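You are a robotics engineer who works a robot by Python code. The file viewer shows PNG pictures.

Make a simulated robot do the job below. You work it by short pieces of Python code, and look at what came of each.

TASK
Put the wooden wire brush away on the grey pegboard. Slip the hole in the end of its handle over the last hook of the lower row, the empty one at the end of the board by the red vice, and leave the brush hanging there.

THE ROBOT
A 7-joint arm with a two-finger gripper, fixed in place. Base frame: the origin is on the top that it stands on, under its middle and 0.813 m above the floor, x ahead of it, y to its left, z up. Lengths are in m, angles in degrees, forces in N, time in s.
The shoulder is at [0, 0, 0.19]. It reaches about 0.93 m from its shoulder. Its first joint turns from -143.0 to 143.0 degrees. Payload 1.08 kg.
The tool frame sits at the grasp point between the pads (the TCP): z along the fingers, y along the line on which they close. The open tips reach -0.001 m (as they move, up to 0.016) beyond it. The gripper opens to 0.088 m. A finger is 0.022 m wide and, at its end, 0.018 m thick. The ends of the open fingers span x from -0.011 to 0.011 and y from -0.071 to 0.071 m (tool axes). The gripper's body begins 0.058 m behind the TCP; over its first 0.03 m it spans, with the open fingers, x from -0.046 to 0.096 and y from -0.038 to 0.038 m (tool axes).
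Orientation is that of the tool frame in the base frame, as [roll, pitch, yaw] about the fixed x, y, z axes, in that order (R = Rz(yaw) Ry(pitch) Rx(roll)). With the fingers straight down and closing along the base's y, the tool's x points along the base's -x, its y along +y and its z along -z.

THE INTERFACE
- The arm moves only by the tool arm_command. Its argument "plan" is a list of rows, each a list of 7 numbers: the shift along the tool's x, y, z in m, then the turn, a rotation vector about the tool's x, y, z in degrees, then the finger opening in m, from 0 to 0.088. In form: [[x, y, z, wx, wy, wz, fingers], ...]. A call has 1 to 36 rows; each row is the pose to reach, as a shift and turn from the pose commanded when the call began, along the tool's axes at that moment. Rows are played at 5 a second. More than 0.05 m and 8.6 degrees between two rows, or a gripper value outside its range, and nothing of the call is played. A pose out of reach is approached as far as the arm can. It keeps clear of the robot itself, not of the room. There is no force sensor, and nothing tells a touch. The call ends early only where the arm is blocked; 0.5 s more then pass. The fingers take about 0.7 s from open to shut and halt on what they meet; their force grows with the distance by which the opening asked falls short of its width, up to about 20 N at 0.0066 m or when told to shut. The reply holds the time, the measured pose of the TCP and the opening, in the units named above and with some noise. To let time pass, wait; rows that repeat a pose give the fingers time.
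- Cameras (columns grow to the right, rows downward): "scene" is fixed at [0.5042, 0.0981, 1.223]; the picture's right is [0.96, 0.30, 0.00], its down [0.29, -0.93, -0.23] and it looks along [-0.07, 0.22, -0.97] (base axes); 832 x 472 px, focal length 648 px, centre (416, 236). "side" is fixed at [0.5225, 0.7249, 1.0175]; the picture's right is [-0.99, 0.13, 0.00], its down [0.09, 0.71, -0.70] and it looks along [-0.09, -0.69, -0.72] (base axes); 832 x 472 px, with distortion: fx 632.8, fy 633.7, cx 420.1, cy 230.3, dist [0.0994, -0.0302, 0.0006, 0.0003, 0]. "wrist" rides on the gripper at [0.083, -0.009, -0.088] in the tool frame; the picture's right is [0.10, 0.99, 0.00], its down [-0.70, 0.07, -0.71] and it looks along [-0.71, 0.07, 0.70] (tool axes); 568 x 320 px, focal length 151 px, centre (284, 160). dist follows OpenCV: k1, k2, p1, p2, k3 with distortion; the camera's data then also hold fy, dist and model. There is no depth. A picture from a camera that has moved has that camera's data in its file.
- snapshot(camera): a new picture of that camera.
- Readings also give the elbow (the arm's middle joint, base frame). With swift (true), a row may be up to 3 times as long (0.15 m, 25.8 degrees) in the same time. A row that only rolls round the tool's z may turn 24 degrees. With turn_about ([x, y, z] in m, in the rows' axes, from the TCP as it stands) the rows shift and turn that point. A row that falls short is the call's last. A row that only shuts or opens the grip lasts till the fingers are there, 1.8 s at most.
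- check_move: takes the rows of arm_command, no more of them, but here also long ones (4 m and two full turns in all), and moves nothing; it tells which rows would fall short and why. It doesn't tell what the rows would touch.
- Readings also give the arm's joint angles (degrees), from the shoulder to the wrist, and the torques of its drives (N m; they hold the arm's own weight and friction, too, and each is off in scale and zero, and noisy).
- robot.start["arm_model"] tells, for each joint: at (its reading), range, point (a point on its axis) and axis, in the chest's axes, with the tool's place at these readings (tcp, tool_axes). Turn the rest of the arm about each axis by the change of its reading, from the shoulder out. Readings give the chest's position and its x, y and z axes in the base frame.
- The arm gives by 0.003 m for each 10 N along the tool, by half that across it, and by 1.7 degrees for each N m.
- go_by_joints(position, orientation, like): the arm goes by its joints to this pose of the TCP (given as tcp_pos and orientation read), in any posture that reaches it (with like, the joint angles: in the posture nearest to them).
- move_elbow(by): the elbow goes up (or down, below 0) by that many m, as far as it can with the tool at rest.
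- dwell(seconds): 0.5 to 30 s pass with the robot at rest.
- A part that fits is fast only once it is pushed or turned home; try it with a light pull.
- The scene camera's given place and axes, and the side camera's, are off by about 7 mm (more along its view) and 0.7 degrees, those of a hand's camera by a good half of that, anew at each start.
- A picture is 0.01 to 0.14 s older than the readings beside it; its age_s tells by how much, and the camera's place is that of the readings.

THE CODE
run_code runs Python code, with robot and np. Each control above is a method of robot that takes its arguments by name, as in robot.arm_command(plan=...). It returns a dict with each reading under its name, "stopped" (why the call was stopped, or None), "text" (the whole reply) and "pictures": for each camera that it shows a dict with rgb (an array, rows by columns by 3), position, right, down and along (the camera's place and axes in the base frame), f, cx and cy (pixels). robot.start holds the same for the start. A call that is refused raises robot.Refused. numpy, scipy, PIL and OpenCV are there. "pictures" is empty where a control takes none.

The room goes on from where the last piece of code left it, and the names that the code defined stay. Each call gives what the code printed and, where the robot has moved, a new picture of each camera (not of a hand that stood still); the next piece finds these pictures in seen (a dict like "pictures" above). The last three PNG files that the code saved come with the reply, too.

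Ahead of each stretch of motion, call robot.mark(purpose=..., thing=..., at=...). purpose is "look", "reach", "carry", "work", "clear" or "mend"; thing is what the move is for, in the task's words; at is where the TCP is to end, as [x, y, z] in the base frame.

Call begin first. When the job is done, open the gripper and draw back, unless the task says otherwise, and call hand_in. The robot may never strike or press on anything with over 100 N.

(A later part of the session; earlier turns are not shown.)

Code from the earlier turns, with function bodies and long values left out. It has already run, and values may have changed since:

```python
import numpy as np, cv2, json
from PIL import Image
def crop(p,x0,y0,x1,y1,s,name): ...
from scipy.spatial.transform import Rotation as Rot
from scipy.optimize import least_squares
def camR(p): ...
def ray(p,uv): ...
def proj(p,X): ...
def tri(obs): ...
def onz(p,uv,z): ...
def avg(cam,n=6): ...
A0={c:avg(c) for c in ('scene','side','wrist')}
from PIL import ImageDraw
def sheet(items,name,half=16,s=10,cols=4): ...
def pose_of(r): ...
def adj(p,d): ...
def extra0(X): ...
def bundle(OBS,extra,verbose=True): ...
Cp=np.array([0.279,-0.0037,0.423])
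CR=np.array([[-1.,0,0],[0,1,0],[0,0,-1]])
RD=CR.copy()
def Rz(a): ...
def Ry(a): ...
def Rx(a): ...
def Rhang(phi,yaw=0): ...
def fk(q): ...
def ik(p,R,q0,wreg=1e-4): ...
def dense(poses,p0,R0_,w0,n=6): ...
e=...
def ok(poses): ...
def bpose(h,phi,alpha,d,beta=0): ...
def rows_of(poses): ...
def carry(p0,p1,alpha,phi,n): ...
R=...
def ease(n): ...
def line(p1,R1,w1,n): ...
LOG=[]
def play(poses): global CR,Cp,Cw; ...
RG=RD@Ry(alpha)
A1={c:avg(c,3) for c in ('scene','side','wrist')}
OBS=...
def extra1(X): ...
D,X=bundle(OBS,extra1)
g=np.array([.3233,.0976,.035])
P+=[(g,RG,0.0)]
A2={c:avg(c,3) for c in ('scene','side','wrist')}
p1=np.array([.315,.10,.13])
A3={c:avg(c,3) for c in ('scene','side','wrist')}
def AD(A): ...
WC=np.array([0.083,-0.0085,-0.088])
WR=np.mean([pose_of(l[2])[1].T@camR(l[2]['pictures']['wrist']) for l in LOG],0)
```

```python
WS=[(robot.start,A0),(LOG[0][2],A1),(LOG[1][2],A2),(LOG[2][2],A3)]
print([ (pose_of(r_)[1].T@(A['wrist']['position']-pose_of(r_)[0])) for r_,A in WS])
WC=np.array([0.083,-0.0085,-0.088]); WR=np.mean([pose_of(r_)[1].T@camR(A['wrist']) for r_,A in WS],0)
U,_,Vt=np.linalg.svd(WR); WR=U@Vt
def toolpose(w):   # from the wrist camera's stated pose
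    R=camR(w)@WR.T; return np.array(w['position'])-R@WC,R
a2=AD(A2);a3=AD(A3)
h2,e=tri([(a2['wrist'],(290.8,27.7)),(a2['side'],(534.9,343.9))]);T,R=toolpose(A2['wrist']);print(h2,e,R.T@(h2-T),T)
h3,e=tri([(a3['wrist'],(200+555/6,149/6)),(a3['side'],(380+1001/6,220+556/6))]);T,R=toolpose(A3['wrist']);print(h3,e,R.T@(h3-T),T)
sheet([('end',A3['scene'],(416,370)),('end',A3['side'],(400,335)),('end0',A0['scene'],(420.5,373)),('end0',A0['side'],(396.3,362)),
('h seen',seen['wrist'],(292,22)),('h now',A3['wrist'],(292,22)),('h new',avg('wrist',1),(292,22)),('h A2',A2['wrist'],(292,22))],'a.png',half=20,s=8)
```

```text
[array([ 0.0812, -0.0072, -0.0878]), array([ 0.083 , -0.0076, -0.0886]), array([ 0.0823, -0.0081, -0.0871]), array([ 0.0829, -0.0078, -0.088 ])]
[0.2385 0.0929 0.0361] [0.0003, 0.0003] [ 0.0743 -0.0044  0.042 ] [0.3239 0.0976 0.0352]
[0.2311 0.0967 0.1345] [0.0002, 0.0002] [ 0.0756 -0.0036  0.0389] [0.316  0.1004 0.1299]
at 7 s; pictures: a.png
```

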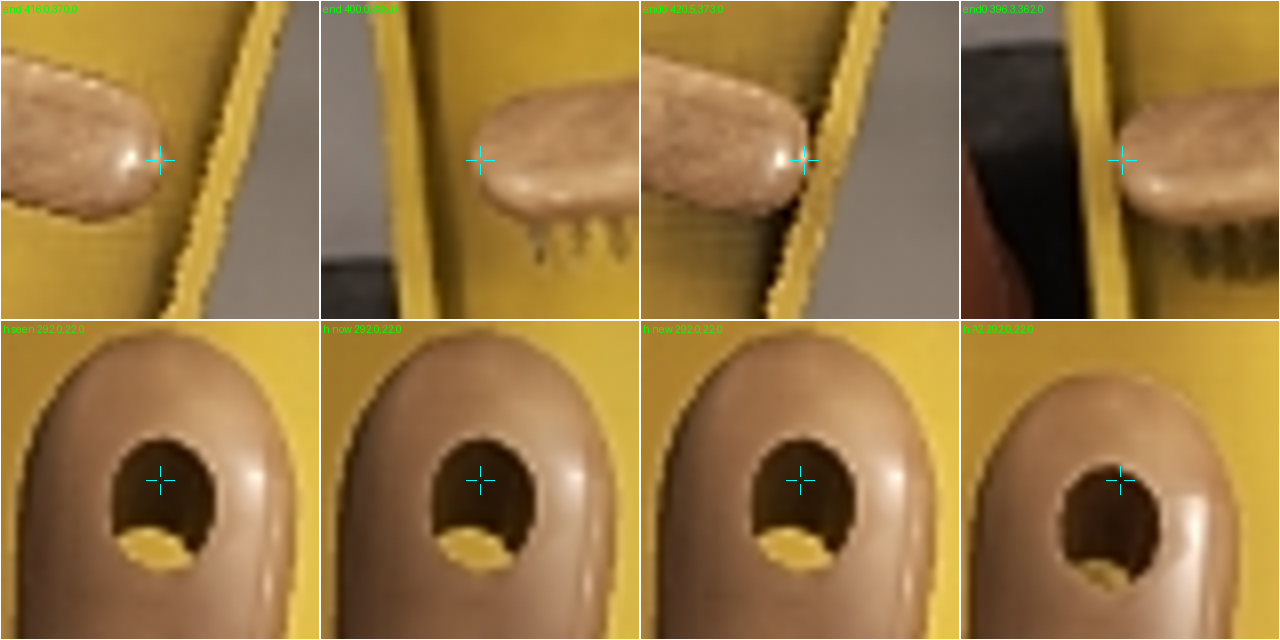

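```python
e3,e=tri([(a3['scene'],(416.2,370.3)),(a3['side'],(399.7,335))]); T,R=toolpose(A3['wrist']); print(e3,e,R.T@(e3-T))
v0=X['hole']-X['end']; v3=h3-e3
print('elev before',np.degrees(np.arcsin(v0[2]/np.linalg.norm(v0))),'now',np.degrees(np.arcsin(v3[2]/np.linalg.norm(v3))),np.linalg.norm(v0),np.linalg.norm(v3),v3)
crop(A0['side'],30,200,280,335,5,'a.png')
crop(A0['wrist'],200,100,380,300,6,'b.png')
sd_=adj(A0['side'],D['side'])
def ony(p,uv,y):
    o,d=ray(p,uv); return o+d*(y-o[1])/d[1]
for uv in ((295.7,307),(290.5,319),(270,322),(250,325.2),(241.5,326),(237.5,314)): print(uv,ony(sd_,uv,X['tip'][1]))
```

```text
[0.4855 0.1008 0.115 ] [0.0002, 0.0002] [-0.1539  0.0001 -0.0728]
elev before 2.0629736874433156 now 4.370982466404371 0.2541551140753734 0.25520646363937805 [-0.2544 -0.0041  0.0195]
(295.7, 307) [0.5981 0.3469 0.5317]
(290.5, 319) [0.6054 0.3469 0.5139]
(270, 322) [0.6251 0.3469 0.5123]
(250, 325.2) [0.6442 0.3469 0.5104]
(241.5, 326) [0.6521 0.3469 0.5105]
(237.5, 314) [0.6521 0.3469 0.5296]
at 7 s; pictures: a.png, b.png
```

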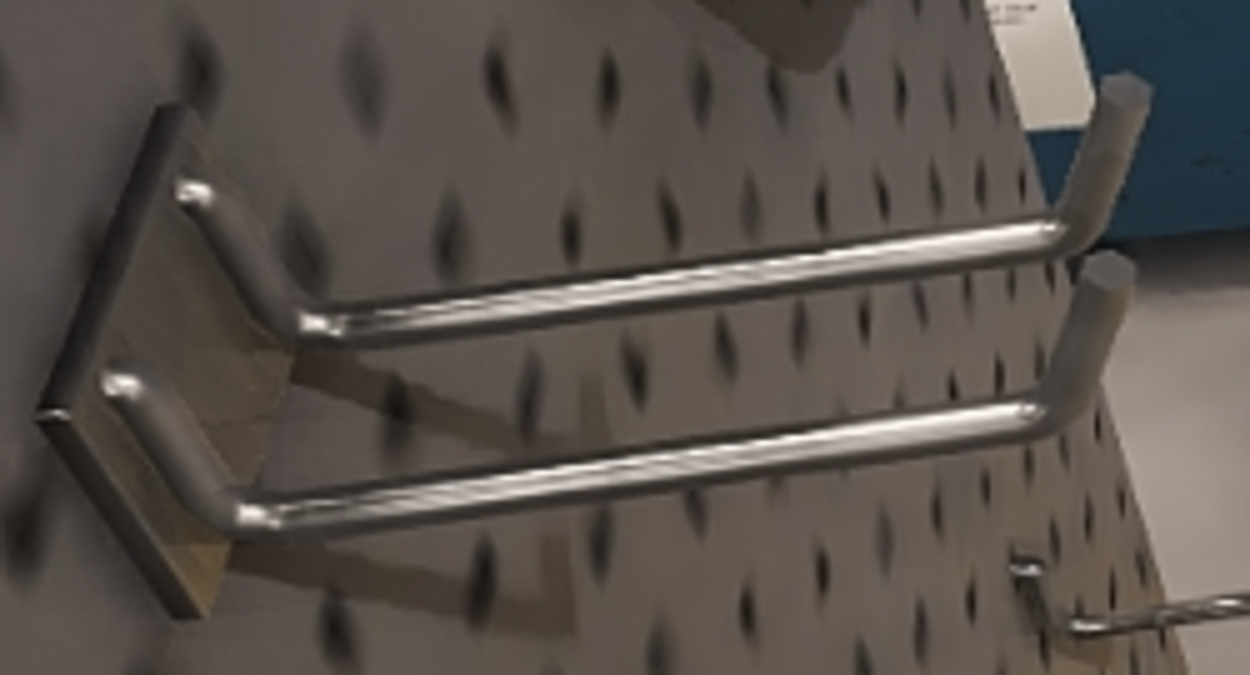

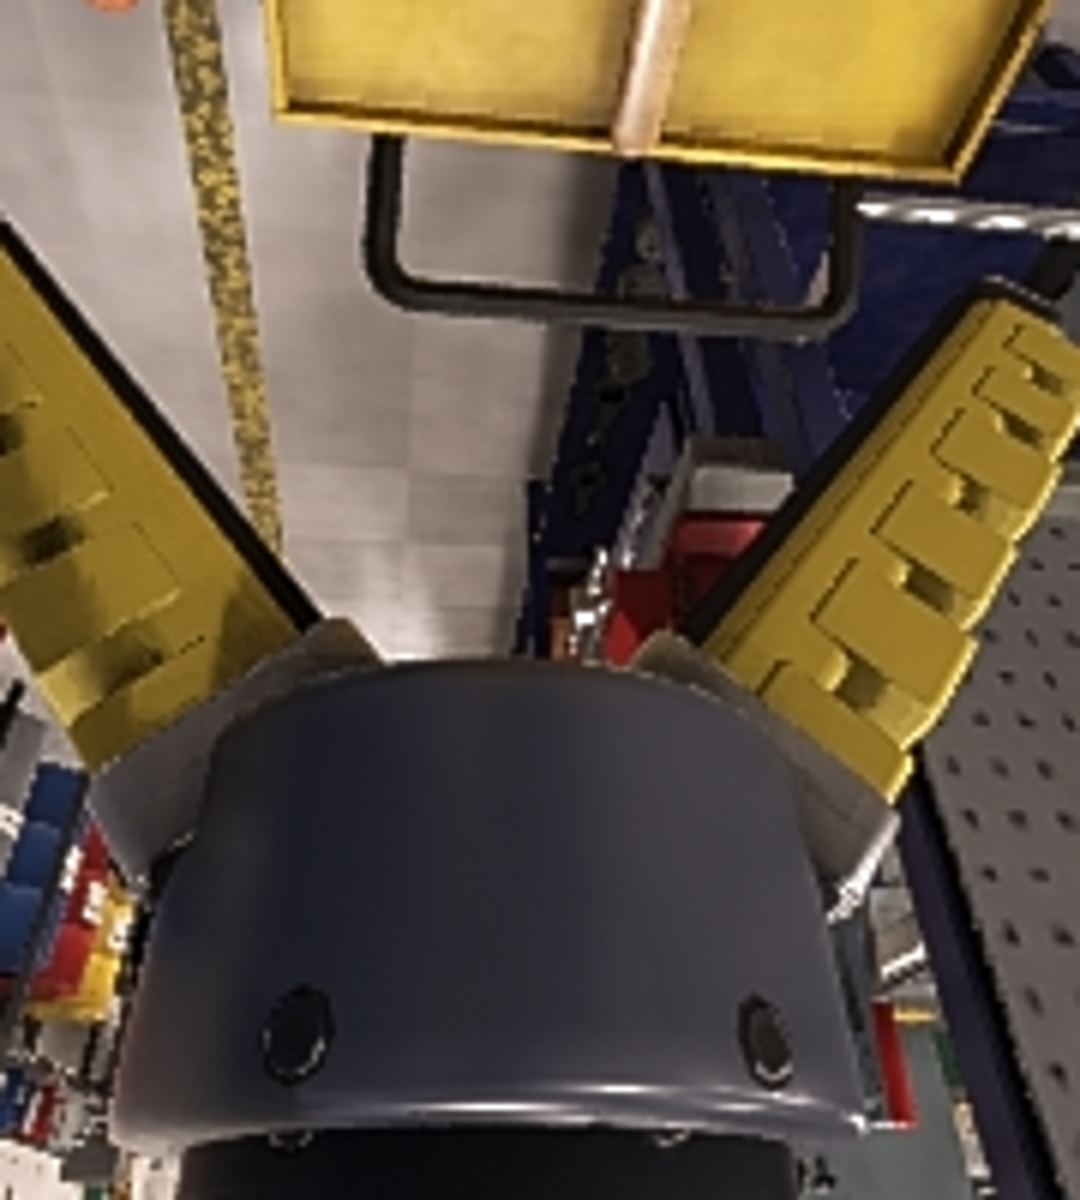

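```python
HT=np.array([0.0756,-0.0036,0.0389])
def trap(n,a=.2):
    t=np.linspace(0,1,2001); v=np.clip(np.minimum(t,1-t)/a,0,1); v=np.sin(v*np.pi/2); s=np.cumsum(v); s/=s[-1]
    return np.interp(np.linspace(0,1,n+1)[1:],t,s)
psi=56; Rs=Rhang(psi); tip=X['tip']
hs=tip+[-.032,-.035,.03]; ps=hs-Rs@HT
P=[]
for s in trap(32,.15):
    R=Ry(-(-30+(psi+30)*s))@Rz(180*s)@RD
    c=np.array([.35,.17,.33]); p=(1-s)**2*Cp+2*s*(1-s)*c+s*s*ps
    P.append((p,R,0.))
def steps(P):
    rw=np.array([[0]*7]+rows_of(P)); Rr=Rot.from_rotvec(rw[:,3:6],degrees=True)
    return np.linalg.norm(np.diff(rw[:,:3],axis=0),axis=1).max(),np.linalg.norm(np.diff(rw[:,3:6],axis=0),axis=1).max(),np.degrees((Rr[1:]*Rr[:-1].inv()).magnitude()).max()
print(ps,steps(P),ok(P))
for p,R,w in P[::4]+P[-1:]: print(p,p+R@np.array([-.154,0,-.073]),p+R@HT)
```

```text
[0.4916 0.3083 0.5208] (np.float64(0.018558056282231207), np.float64(8.528961859927293), np.float64(6.996136169492441)) every row is in reach
[0.3154 0.1008 0.1323] [0.4854 0.1036 0.12  ] [0.2305 0.0958 0.1356]
[0.3244 0.1169 0.1757] [0.4849 0.1711 0.1945] [0.2458 0.0869 0.1631]
[0.3398 0.1401 0.2313] [0.4562 0.2506 0.2885] [0.2847 0.0833 0.1998]
[0.3593 0.166  0.2866] [0.404  0.3117 0.3629] [0.341  0.0933 0.2463]
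[0.383  0.1945 0.3415] [0.3465 0.3476 0.4069] [0.4053 0.1198 0.3074]
[0.411  0.2258 0.396 ] [0.3054 0.3569 0.4224] [0.4669 0.1633 0.3819]
[0.4431 0.2597 0.4502] [0.2975 0.3439 0.4228] [0.5181 0.2214 0.4626]
[0.4784 0.2953 0.5027] [0.327  0.3182 0.4278] [0.5555 0.2877 0.538 ]
[0.4916 0.3083 0.5208] [0.345  0.3083 0.4339] [0.5661 0.3119 0.5617]
at 7 s; pictures: scene, wrist, side
```

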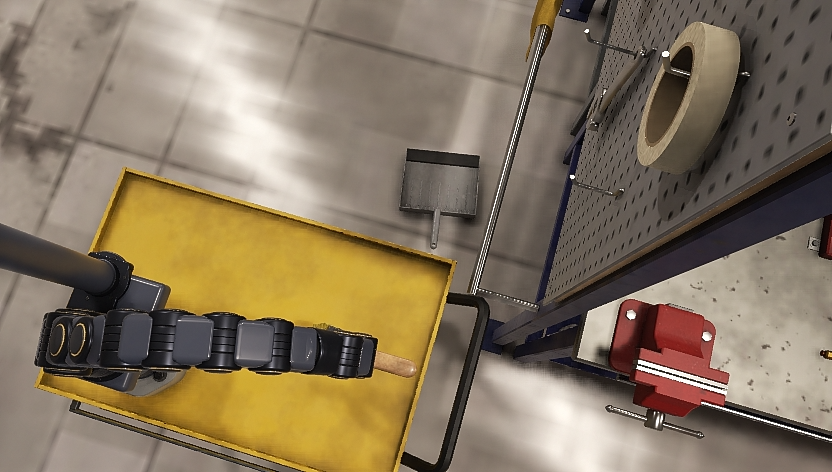

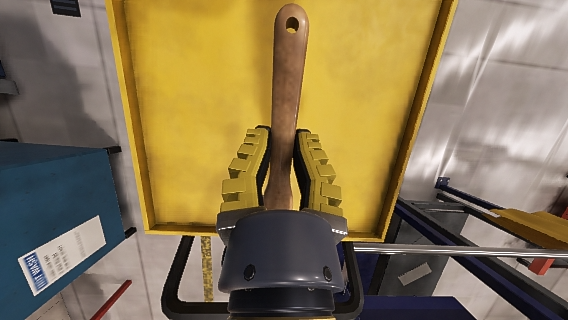

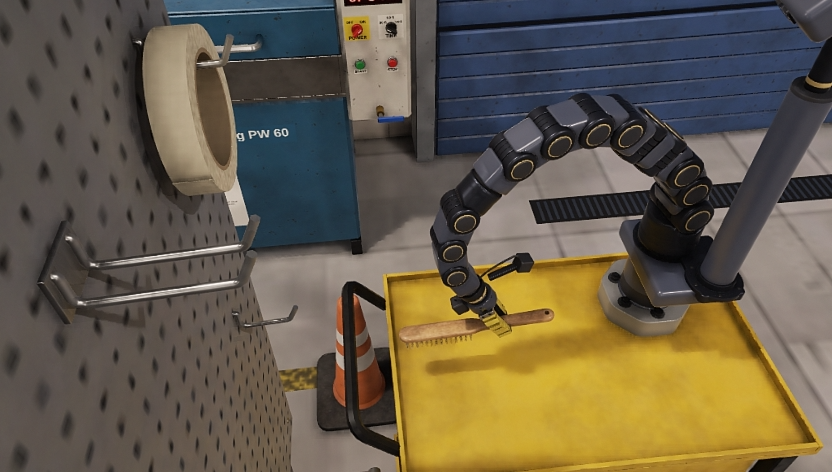

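```python
robot.mark(purpose='carry',thing='wooden wire brush to the last hook of the lower row',at=ps.tolist())
r=play(P)
A4={c:avg(c,3) for c in ('scene','side','wrist')}
crop(A4['wrist'],190,0,360,140,7,'a.png'); crop(A4['side'],220,230,400,350,7,'b.png'); crop(A4['scene'],480,150,640,260,7,'c.png')
```

```text
time_s: 14.1
tcp_pos: [0.4914, 0.3076, 0.5204]
orientation: [179.9, -56.1, 0.0]
width: 0.0063
joint angles: [-40.1, 10.5, -3.9, 11.7, -35.2, 20.8, -127.9]
joint torques: [0.08, -8.98, -0.19, -7.02, -1.22, -0.86, 0.1]
elbow: [0.1783, 0.1874, 0.6191]
joints allow a turn about the tool's z of: [300.0, -40.0]
chest position: [-0.0001, 0.0, 0.2757]
chest axes: [[1.0, 0.0, 0.0], [0.0, 1.0, 0.0], [0.0, 0.0, 1.0]]
stopped None err [-0.0002 -0.0007 -0.0004] [-0.0558 -0.1    -0.083 ]
at 14 s; pictures: scene, wrist, side, a.png, b.png, c.png
```

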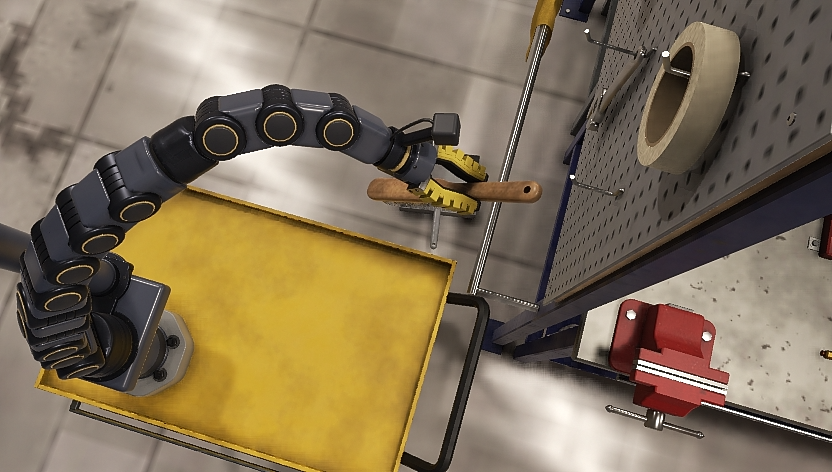

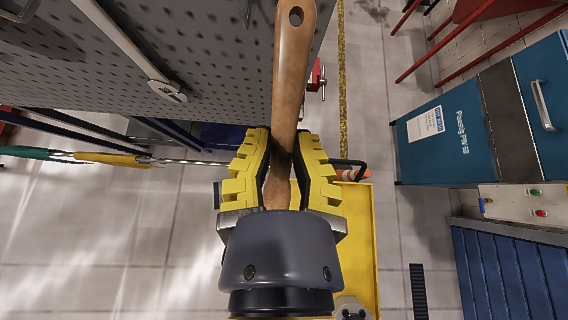

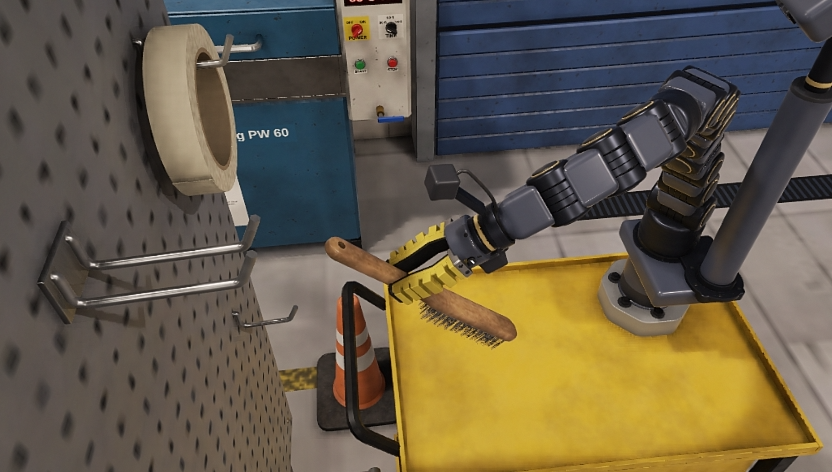

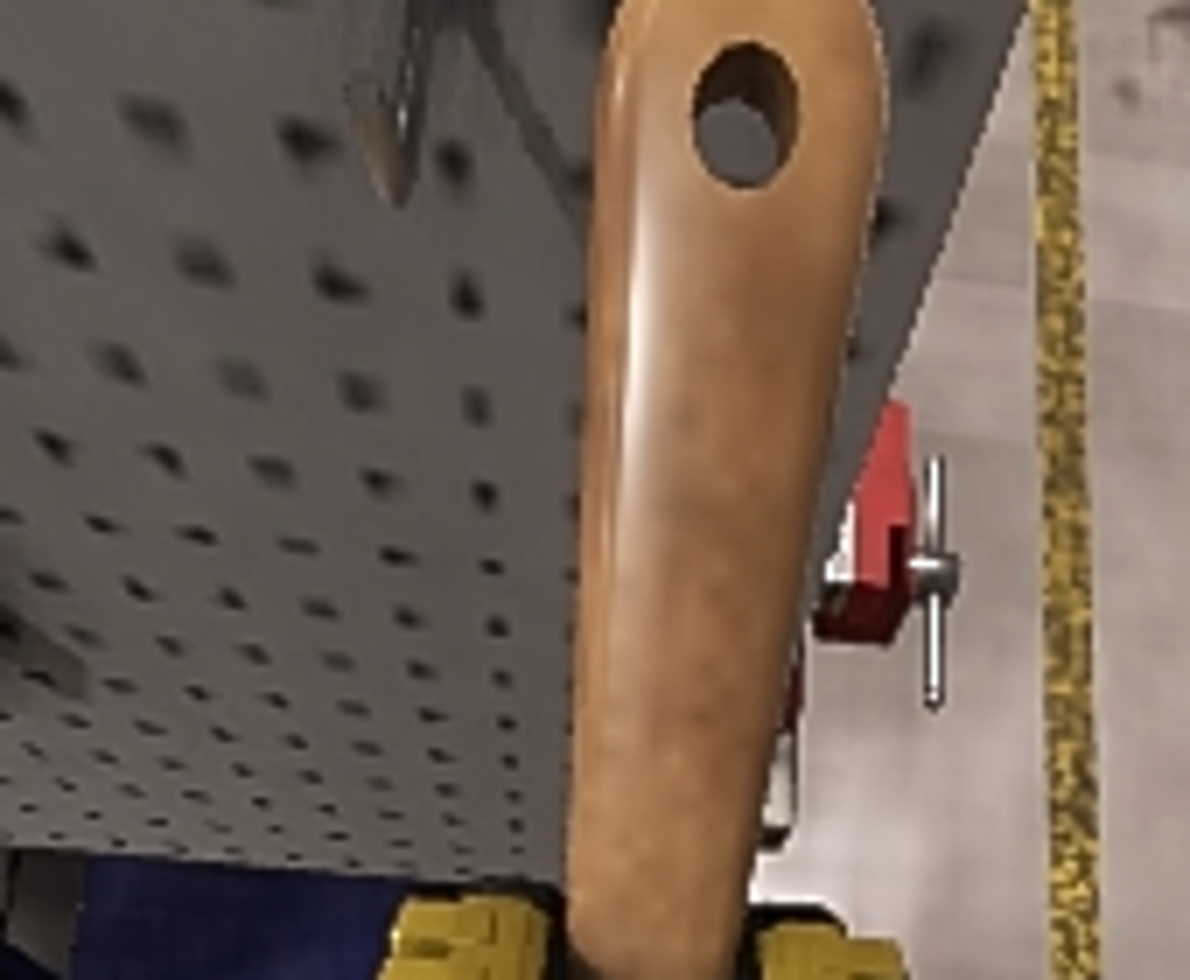

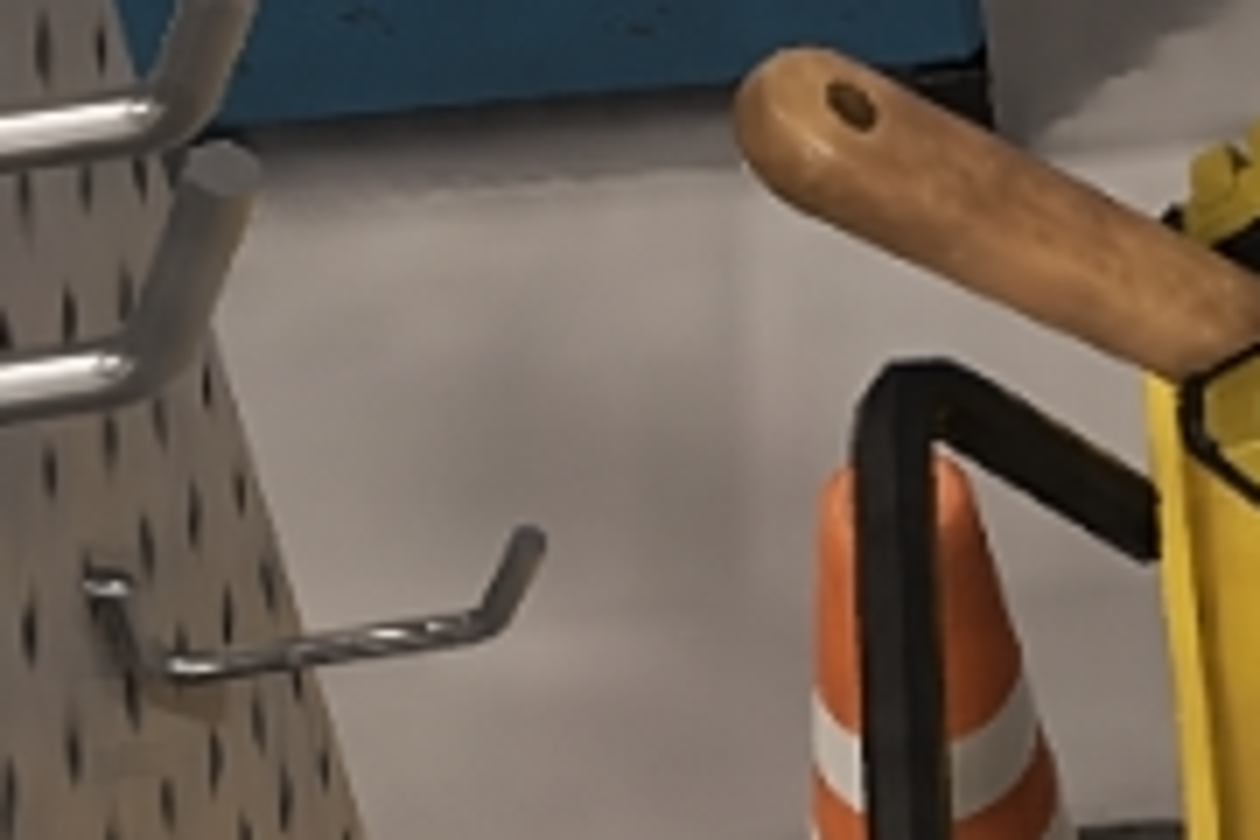

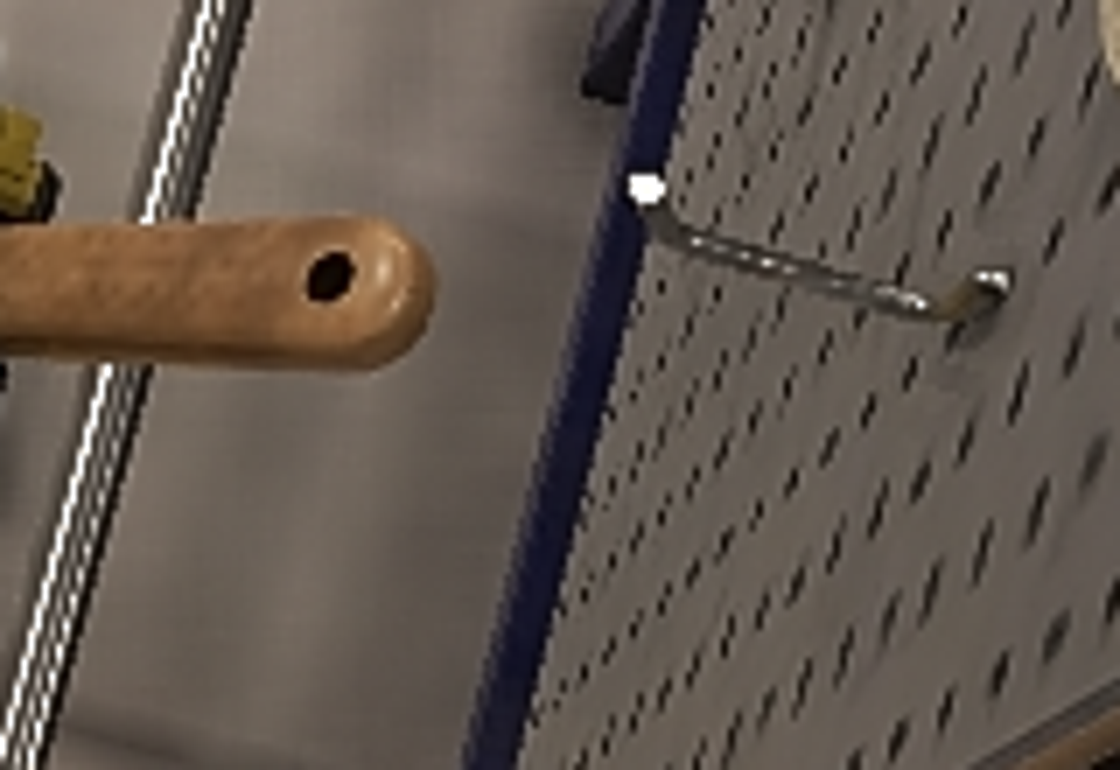

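```python
w4=A4['wrist']
def ench(p,lo=40,hi=140):
    q=dict(p); q['rgb']=np.clip((p['rgb'].astype(float)-lo)*255/(hi-lo),0,255).astype(np.uint8); return q
crop(ench(w4,40,130),225,0,275,40,20,'b.png')
sheet([('hole',A4['scene'],(527.3,189.5)),('hole',A4['side'],(341.7,245.2)),('hole',w4,(296.6,16.5)),('seen',seen['wrist'],(296.6,16.5)),
('end',A4['scene'],(368,190)),('end',A4['side'],(515,335)),('tip',A4['scene'],(572.5,176.9)),('tip',A4['side'],(295.7,307))],'a.png',half=16,s=10)
crop(A4['side'],310,200,530,360,6,'c.png')
```

```text
at 14 s; pictures: b.png, a.png, c.png
```

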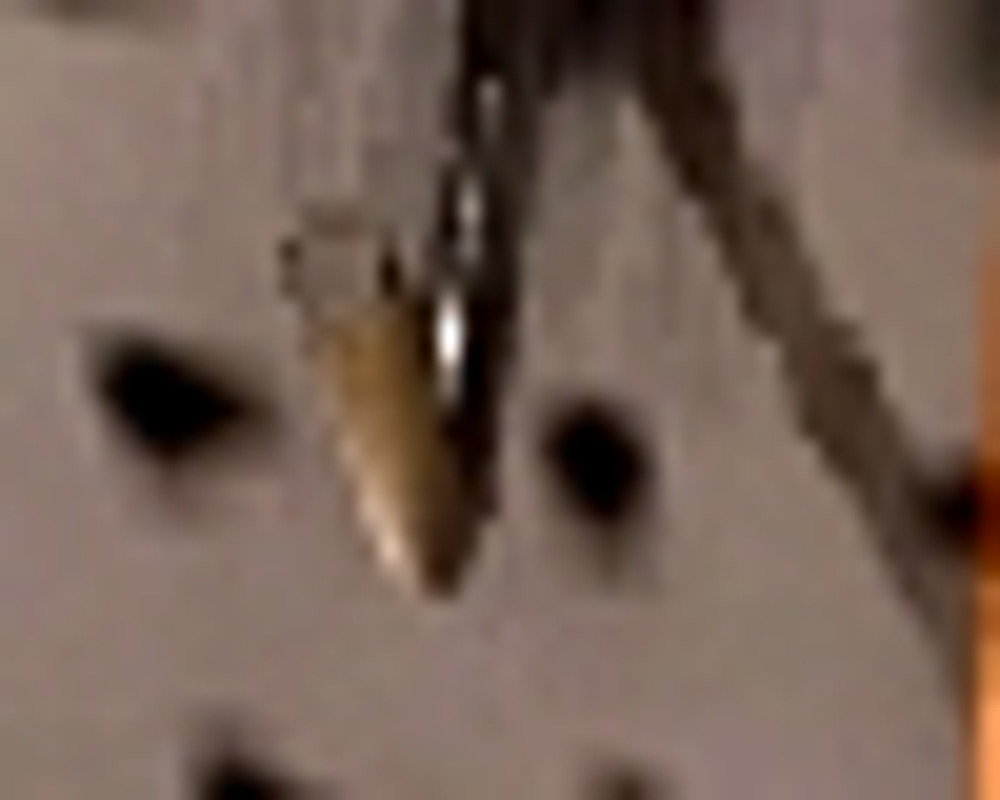

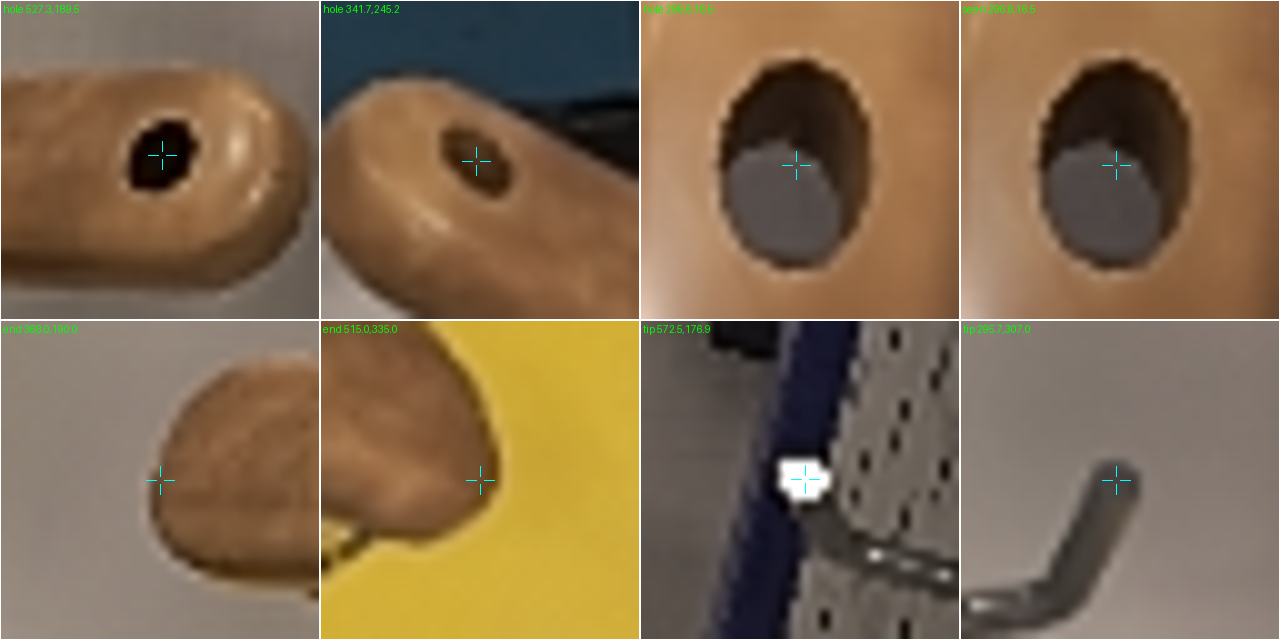

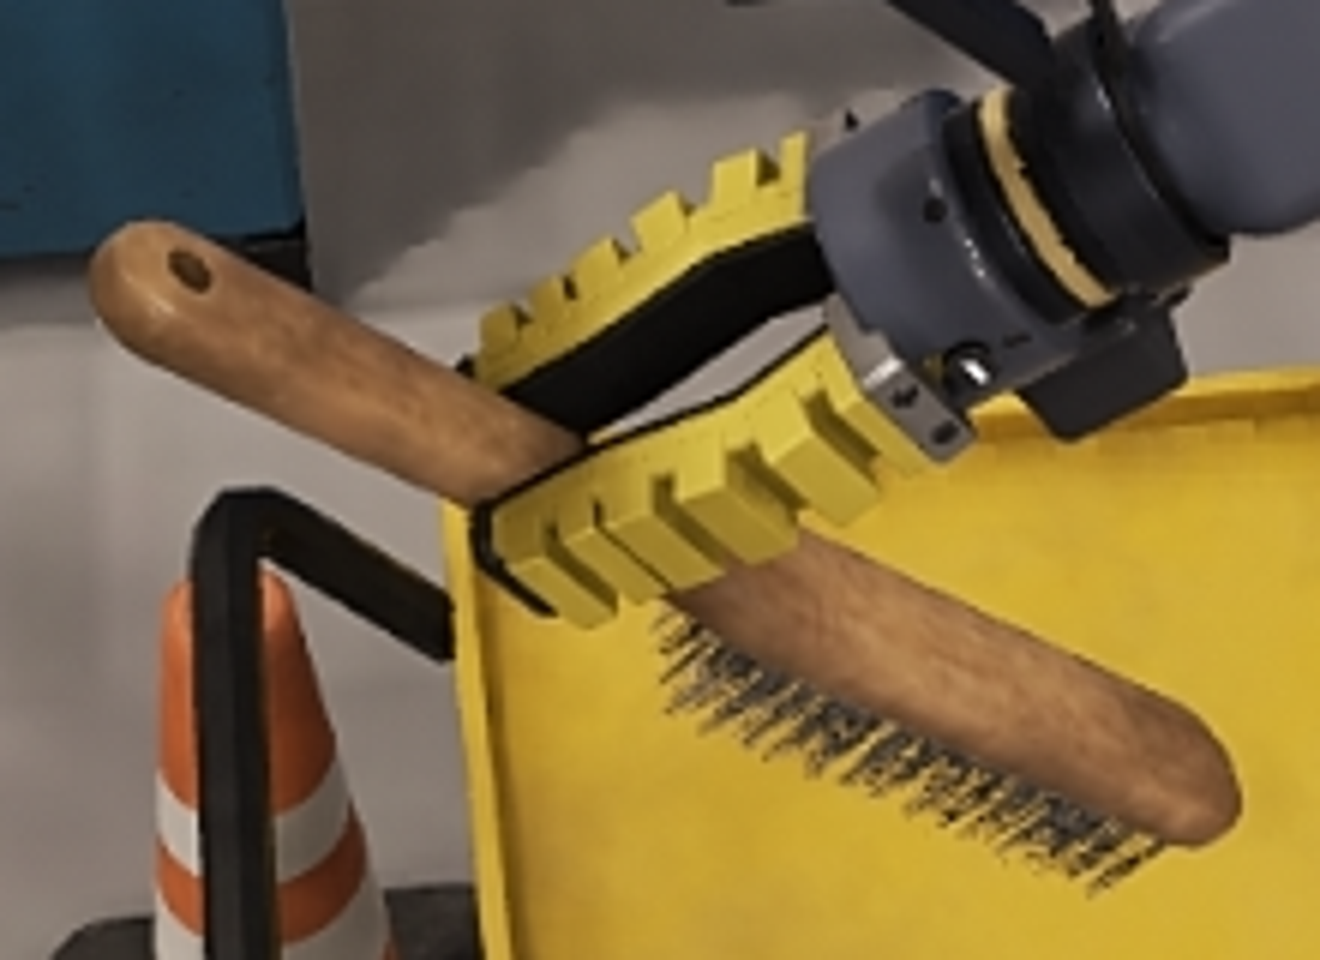

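```python
OBS+=[('tip','wrist',w4,(241.9,13.3),.7),('bend','wrist',w4,(247.2,27.3),1.),
('h4','scene',A4['scene'],(527.3,189.6),.25),('h4','side',A4['side'],(341.7,245.3),.25),('h4','wrist',w4,(296.55,16.7),.6),
('e4','scene',A4['scene'],(367.2,190.5),1.5),('e4','side',A4['side'],(515.5,337),1.5),
('h3','wrist',A3['wrist'],(292.5,25),.6),('h3','side',A3['side'],(546.8,312.7),.4)]
D,X=bundle(OBS,extra1)
T4,R4=toolpose(w4); print(T4,Cp)
print('hole in tool',R4.T@(X['h4']-T4),'end',R4.T@(X['e4']-T4))
v=X['h4']-X['e4']; print(v,np.linalg.norm(v),np.degrees(np.arctan2(v[2],v[0])))
print('tip-hole',X['tip']-X['h4'])
a4=AD(A4)
print('fixed only',tri([(a4['scene'],(572.45,176.9)),(a4['side'],(295.7,307))])[0]-tri([(a4['scene'],(527.3,189.6)),(a4['side'],(341.7,245.3))])[0])
t=X['tip']-X['bend'];print(t,np.linalg.norm(t),np.degrees(np.arctan2(t[2],-t[0])))
```

```text
cost 17.062704746545535
scene [-0.0061  0.0052 -0.0064] [-0.5572 -0.2148  0.8806] +- [0.0027 0.0026 0.0039]
side [-0.002   0.0017 -0.0053] [-0.1153 -0.4454 -0.4394] +- [0.0026 0.0024 0.0039]
wrist [ 0.0006  0.0033 -0.0006] [0.0521 0.2217 0.0022] +- [0.001  0.0011 0.0011]
BL [-0.1765  0.3179  0.0151] +- [0.0027 0.0021 0.0013]
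BR [-0.1752 -0.122   0.0151] +- [0.0027 0.0027 0.0014]
FL [0.5034 0.3204 0.0152] +- [0.0011 0.0011 0.0012]
FLi [ 0.4976  0.3141 -0.    ] +- [0.0013 0.0013 0.0003]
FR [ 0.5047 -0.1195  0.0152] +- [0.0014 0.0017 0.0012]
FRi [ 0.4984 -0.1136 -0.    ] +- [0.0016 0.0018 0.0003]
bend [0.6082 0.3501 0.5173] +- [0.0014 0.0012 0.0015]
e4 [0.3616 0.3092 0.3868] +- [0.0017 0.0017 0.0035]
end [0.4963 0.1014 0.0306] +- [0.0015 0.0017 0.0037]
fing [0.2787 0.0669 0.4265] +- [0.0009 0.0015 0.0016]
h3 [0.2331 0.0989 0.1346] +- [0.0012 0.001  0.0019]
h4 [0.5528 0.3095 0.5716] +- [0.0012 0.001  0.0014]
hole [0.2413 0.0995 0.0394] +- [0.0011 0.0011 0.0015]
root [0.6543 0.3511 0.5144] +- [0.0016 0.0015 0.0016]
tip [0.6004 0.3502 0.5349] +- [0.0013 0.0011 0.0014]
ttip [0.6013 0.3501 0.8148] +- [0.0018 0.0017 0.0017]
[]
[0.4896 0.309  0.5197] [0.4916 0.3083 0.5208]
hole in tool [ 0.0783 -0.0004  0.0237] end [-0.1817 -0.0005 -0.0324]
[0.1912 0.0003 0.1848] 0.2659613260428583 44.0237523448259
tip-hole [ 0.0476  0.0408 -0.0367]
fixed only [ 0.0477  0.0406 -0.0366]
[-0.0077  0.0002  0.0176] 0.01918591106394541 66.19686875762345
at 14 s; pictures: none, as the robot has not moved
```

```python
tip=X['tip']; nt=np.array([-np.cos(np.radians(65)),0,np.sin(np.radians(65))])
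def hpose(htop,phi,al,beta=0,L=0.0815):
    # brush frame B: x to the hole, z through it; hole's top face is L along x and 4 mm above the TCP
    B=Rhang(phi)@Rz(-beta); return htop-B@np.array([L,0,-0.004]), B@Ry(al)
print(hpose(X['h4'],42,14))
for al in (14,8,2,-4):
    line_=[]
    for beta in (0,15,30,45,60):
        p,R=hpose(tip+nt*.02,26,al,beta)
        t=ok([(p,R,0.)])
        line_.append((beta,'ok' if t.startswith('every') else t.split('row 1: ')[-1][:14]+t.split('short by ')[-1][:24]))
    print(al,line_)
```

```text
(array([0.4949, 0.3095, 0.5141]), array([[ 0.5592, -0.    ,  0.829 ],
       [-0.    , -1.    , -0.    ],
       [ 0.829 , -0.    , -0.5592]]))
14 [(0, "the arm can't 0.019 m and 6.0 degrees;"), (15, "the arm can't 0.009 m and 5.0 degrees;"), (30, 'joint 7 at its0.007 m and 6.0 degrees;'), (45, 'joint 7 at its0.021 m and 19.0 degrees'), (60, 'joint 7 at its0.04 m and 34.0 degrees;')]
8 [(0, "the arm can't 0.025 m and 10.0 degrees"), (15, "the arm can't 0.016 m and 10.0 degrees"), (30, 'joint 7 at its0.013 m and 12.0 degrees'), (45, 'joint 7 at its0.022 m and 21.0 degrees'), (60, 'joint 7 at its0.039 m and 35.0 degrees')]
2 [(0, "the arm can't 0.029 m and 16.0 degrees"), (15, "the arm can't 0.02 m and 16.0 degrees;"), (30, "the arm can't 0.019 m and 18.0 degrees"), (45, 'joint 7 at its0.024 m and 25.0 degrees'), (60, 'joint 7 at its0.04 m and 37.0 degrees;')]
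-4 [(0, "the arm can't 0.031 m and 21.0 degrees"), (15, "the arm can't 0.023 m and 21.0 degrees"), (30, "the arm can't 0.021 m and 24.0 degrees"), (45, 'joint 7 at its0.029 m and 30.0 degrees'), (60, 'joint 7 at its0.044 m and 40.0 degrees')]
at 14 s; pictures: scene, wrist, side
```

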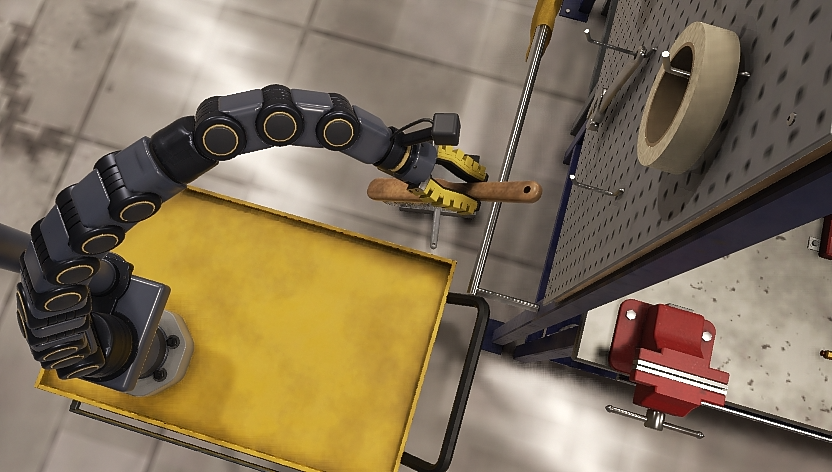

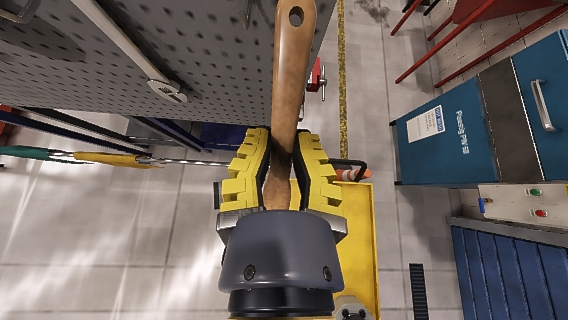

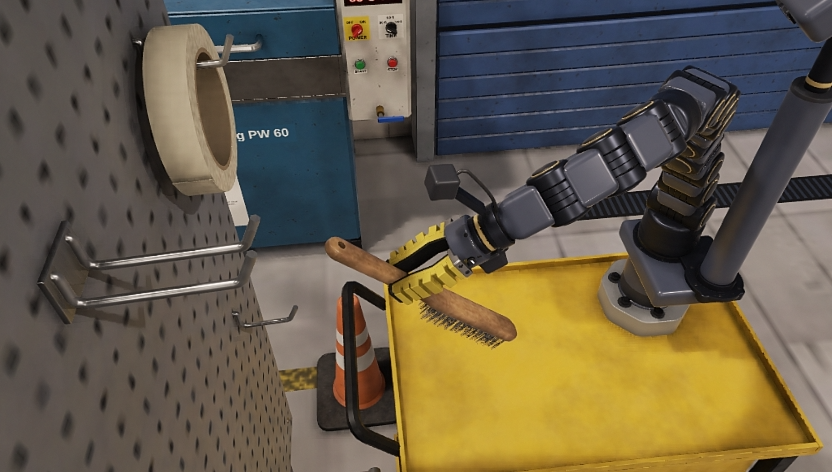

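```python
from scipy.ndimage import map_coordinates, gaussian_filter
def edgepts(p,c,a,b,angs,ch,sign=1,span=(.7,1.35)):
    img=p['rgb'].astype(float)@np.array(ch,float); out=[]
    for t in np.radians(angs):
        s=np.linspace(*span,60); u=c[0]+a*s*np.cos(t); v=c[1]+b*s*np.sin(t)
        val=map_coordinates(img,[v-.5,u-.5],order=3,mode='nearest'); gq=sign*np.gradient(gaussian_filter(val,2,mode='nearest'))
        i=gq[3:-3].argmax()+3; out.append((u[i],v[i]))
    return np.array(out)
def circ_res(p,pts,c,n,rad):
    out=[]
    for uv in pts:
        o,d=ray(p,uv); q=o+d*np.dot(c-o,n)/np.dot(d,n); out.append(np.linalg.norm(q-c)-rad)
    return np.array(out)
def show(p,ptsl,box,s,name):
    im=Image.fromarray(p['rgb']).crop(box).resize(((box[2]-box[0])*s,(box[3]-box[1])*s),Image.BICUBIC); d=ImageDraw.Draw(im)
    for pts,col in zip(ptsl,['cyan','lime','red','yellow','magenta']):
        for u,v in pts: x=(u-box[0])*s;y=(v-box[1])*s; d.ellipse((x-2,y-2,x+2,y+2),fill=col)
    im.save(name)
top4=edgepts(w4,(296.6,16.5),7.5,10.5,range(0,360,15),(1,0,0))
bot4=edgepts(w4,(294.4,23),6.6,9,range(-130,20,12),(0,0,1),-1,(.75,1.2))
show(w4,[top4,bot4],(280,0,315,35),20,'a.png')
w2=A2['wrist']
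top2=edgepts(w2,(290.8,27.7),6.4,7.8,list(range(-210,45,15)),(1,0,0))
bot2=edgepts(w2,(289.7,38.8),5.8,7,range(-120,-50,12),(0,1,0),-1,(.75,1.25))
show(w2,[top2,bot2],(275,12,310,47),20,'b.png')
def fithole(p,top,bot,c0,n0,fixn=False,t0=.013,fixt=False):
    def f(x):
        c=x[:3]; n=Rot.from_rotvec(x[3:6]).apply(n0)
        r=np.r_[circ_res(p,top,c,n,x[6])/1e-4,circ_res(p,bot,c-n*x[7],n,x[6])/1e-4,(c-c0)/.0005,x[3:6]/(1e-4 if fixn else .3),(x[7]-t0)/(1e-5 if fixt else .01)]
        return r
    s=least_squares(f,np.r_[c0,0,0,0,.004,t0],x_scale=1e-3); x=s.x
    return x[:3],Rot.from_rotvec(x[3:6]).apply(n0),2*x[6],x[7],s.cost
a2=AD(A2)
h2=tri([(a2['wrist'],(290.8,27.7)),(a2['side'],(534.9,343.9))])[0]
print(h2,fithole(a2['wrist'],top2,bot2,h2,np.array([0,0,1.]),True))
n4=np.array([-np.sin(np.radians(42)),0,np.cos(np.radians(42))])
print(fithole(a4['wrist'],top4,bot4,X['h4'],n4,True))
for t0 in (.012,.013,.014):
    o=fithole(a4['wrist'],top4,bot4,X['h4'],n4,False,t0,True); print(o,np.degrees(np.arctan2(-o[1][0],o[1][2])))
```

```text
[0.2405 0.0952 0.036 ] (array([0.2408, 0.0953, 0.0358]), array([-0., -0.,  1.]), np.float64(0.008328088517931365), np.float64(0.013690344217411101), np.float64(7.846421678258618))
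(array([0.5527, 0.3095, 0.5717]), array([-0.6691, -0.    ,  0.7431]), np.float64(0.00851818178947917), np.float64(0.014283059805158827), np.float64(44.50295712040378))
(array([0.5526, 0.3095, 0.5718]), array([-0.6394, -0.0231,  0.7685]), np.float64(0.008544056345177044), np.float64(0.012000401666170946), np.float64(48.63721052232288)) 39.761634989131636
(array([0.5526, 0.3095, 0.5718]), array([-0.6553, -0.0154,  0.7552]), np.float64(0.00852650404675248), np.float64(0.013000299944929206), np.float64(45.16482675809652)) 40.9451022431114
(array([0.5526, 0.3095, 0.5717]), array([-0.6687, -0.0087,  0.7435]), np.float64(0.008512788020684284), np.float64(0.014000231538195662), np.float64(42.52843696401534)) 41.96666332313244
at 14 s; pictures: a.png, b.png
```

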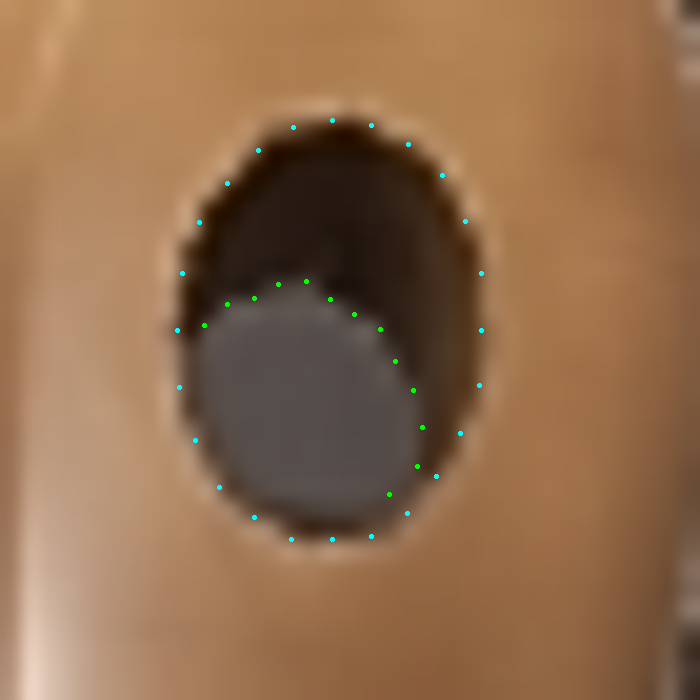

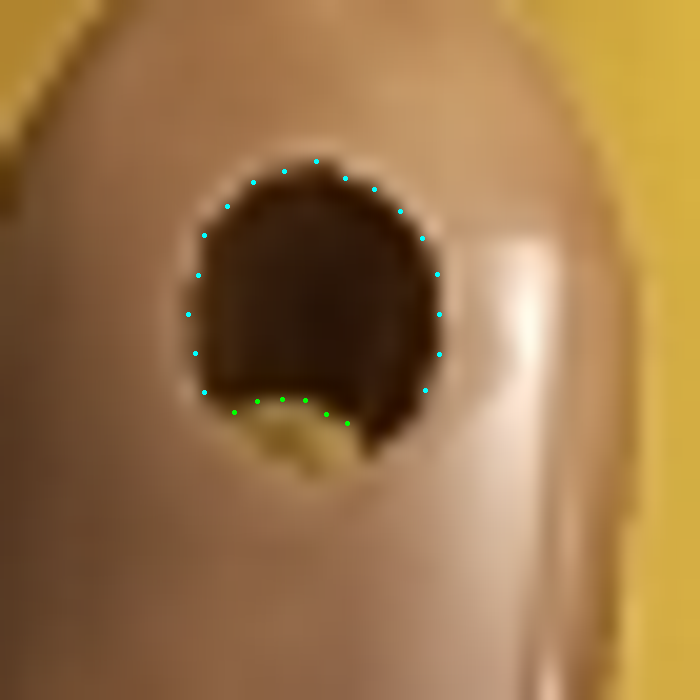

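```python
def minpsi(h,al,beta=0):
    lo_,hi_=36.,54.
    for i in range(4):
        m=(lo_+hi_)/2; p,R=hpose(h,m-al,al,beta)
        if ok([(p,R,0.)]).startswith('every'): hi_=m
        else: lo_=m
    return hi_
for beta in (0,18):
    print(beta,[(s,minpsi(tip+nt*s/1000,12,beta)) for s in (24,14,5,-4)])
```

```text
0 [(24, 49.5), (14, 48.375), (5, 47.25), (-4, 47.25)]
18 [(24, 43.875), (14, 43.875), (5, 42.75), (-4, 41.625)]
at 14 s; pictures: scene, wrist, side
```

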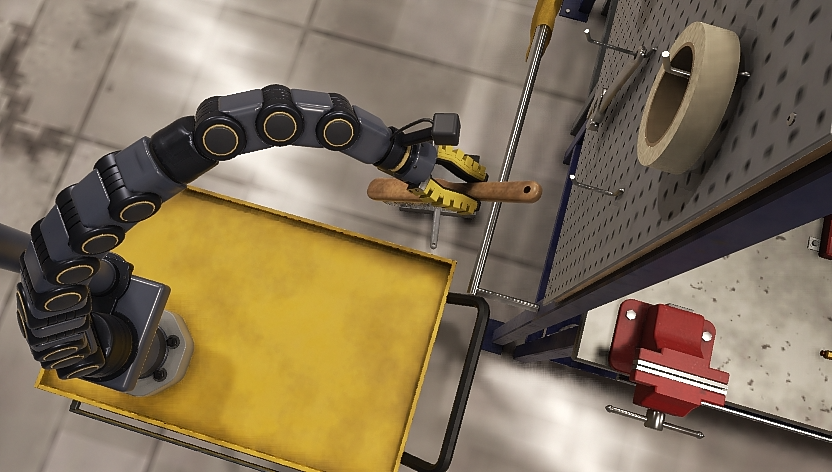

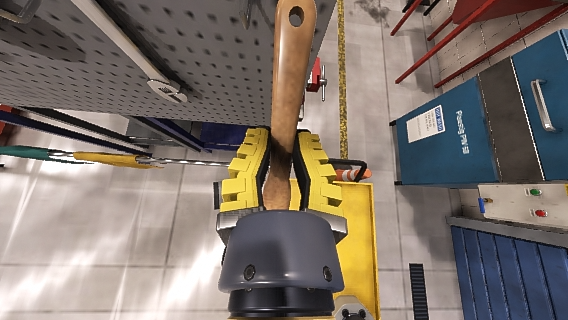

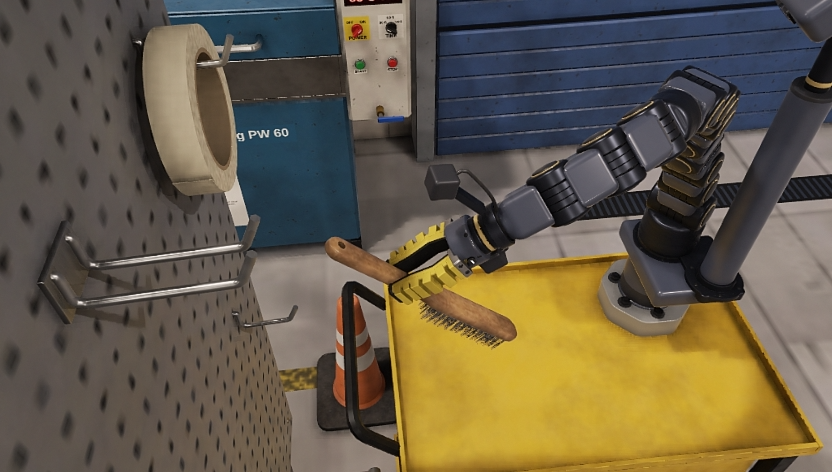

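```python
TH=0.014
HT=CR.T@(X['h4']-Cp); al=14.0
print(HT)
def tpose(h,phi,beta,depth,HT_=None,al_=None):
    # tool pose that puts the point `depth` below the hole's top face at h
    HT_=HT if HT_ is None else HT_; al_=al if al_ is None else al_
    B=Rhang(phi)@Rz(-beta); R=B@Ry(al_); return h-B[:,2]*depth-R@HT_,R
p,R=tpose(tip+nt*.008,32,20,TH)
P=line(p,R,0.,7); print(p,steps(P),ok(P))
for pp,RR,w in P: print(pp+RR@HT-tip,np.dot(pp+RR@HT-tip,nt))
```

```text
[ 0.0764 -0.0012  0.0223]
[0.5249 0.3219 0.5173] (np.float64(0.008052632540162528), np.float64(4.970651622238444), np.float64(4.970651622238444)) every row is in reach
[-0.0456 -0.0387  0.036 ] 0.051887084491739795
[-0.0399 -0.033   0.0339] 0.04760376089109873
[-0.0321 -0.0247  0.0306] 0.04134217413214611
[-0.0239 -0.0156  0.0267] 0.03431151580555894
[-0.017  -0.0075  0.0229] 0.027923560978574367
[-0.0124 -0.002   0.0201] 0.023483039247856986
[-0.0108  0.      0.0191] 0.021895646122978476
at 14 s; pictures: scene, wrist, side
```

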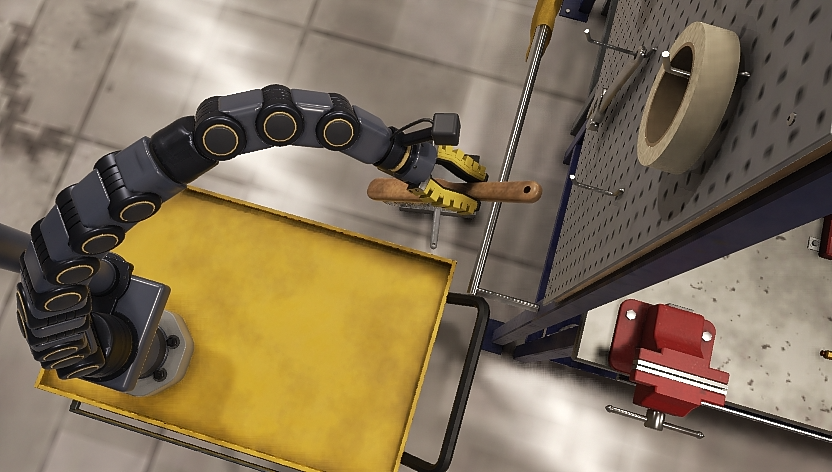

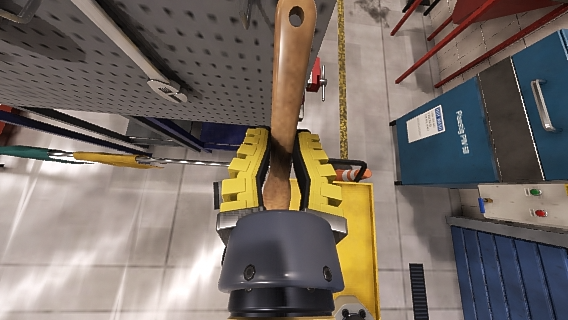

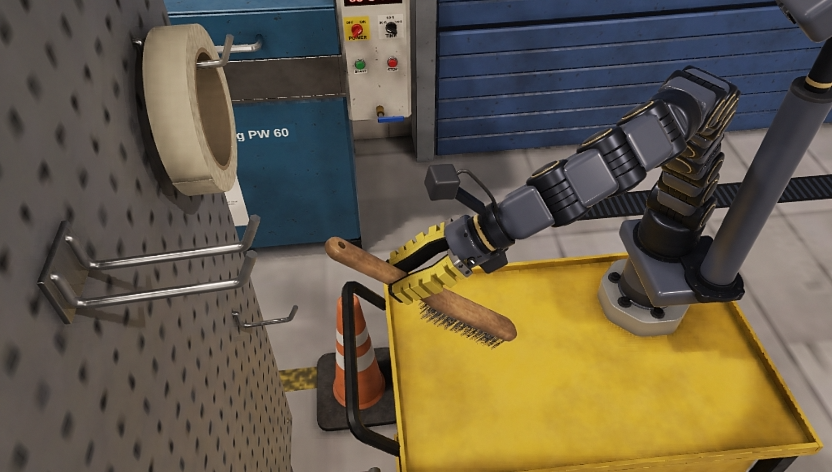

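```python
robot.mark(purpose='carry',thing='wooden wire brush: hole over the last hook of the lower row',at=p.tolist())
r=play(P)
def look():
    A={c:avg(c,3) for c in ('scene','side','wrist')}
    crop(A['wrist'],255,0,335,60,14,'a.png'); crop(A['side'],225,250,365,350,8,'b.png'); crop(A['scene'],520,135,640,215,9,'c.png'); return A
A5=look()
```

```text
time_s: 16.0
tcp_pos: [0.523, 0.3231, 0.517]
orientation: [165.7, -43.6, 27.4]
width: 0.0063
joint angles: [-44.0, 16.9, 1.6, 0.8, -25.5, 28.6, -168.4]
joint torques: [-0.19, -9.18, -1.12, -5.74, -0.69, -0.84, 0.09]
elbow: [0.2338, 0.2077, 0.5811]
joints allow a turn about the tool's z of: [350.0, 0.0]
chest position: [-0.0001, 0.0, 0.2757]
chest axes: [[1.0, 0.0, 0.0], [0.0, 1.0, 0.0], [0.0, 0.0, 1.0]]
stopped None err [-0.0019  0.0012 -0.0003] [ 0.1555 -0.0343  0.2912]
at 16 s; pictures: scene, wrist, side, a.png, b.png, c.png
```

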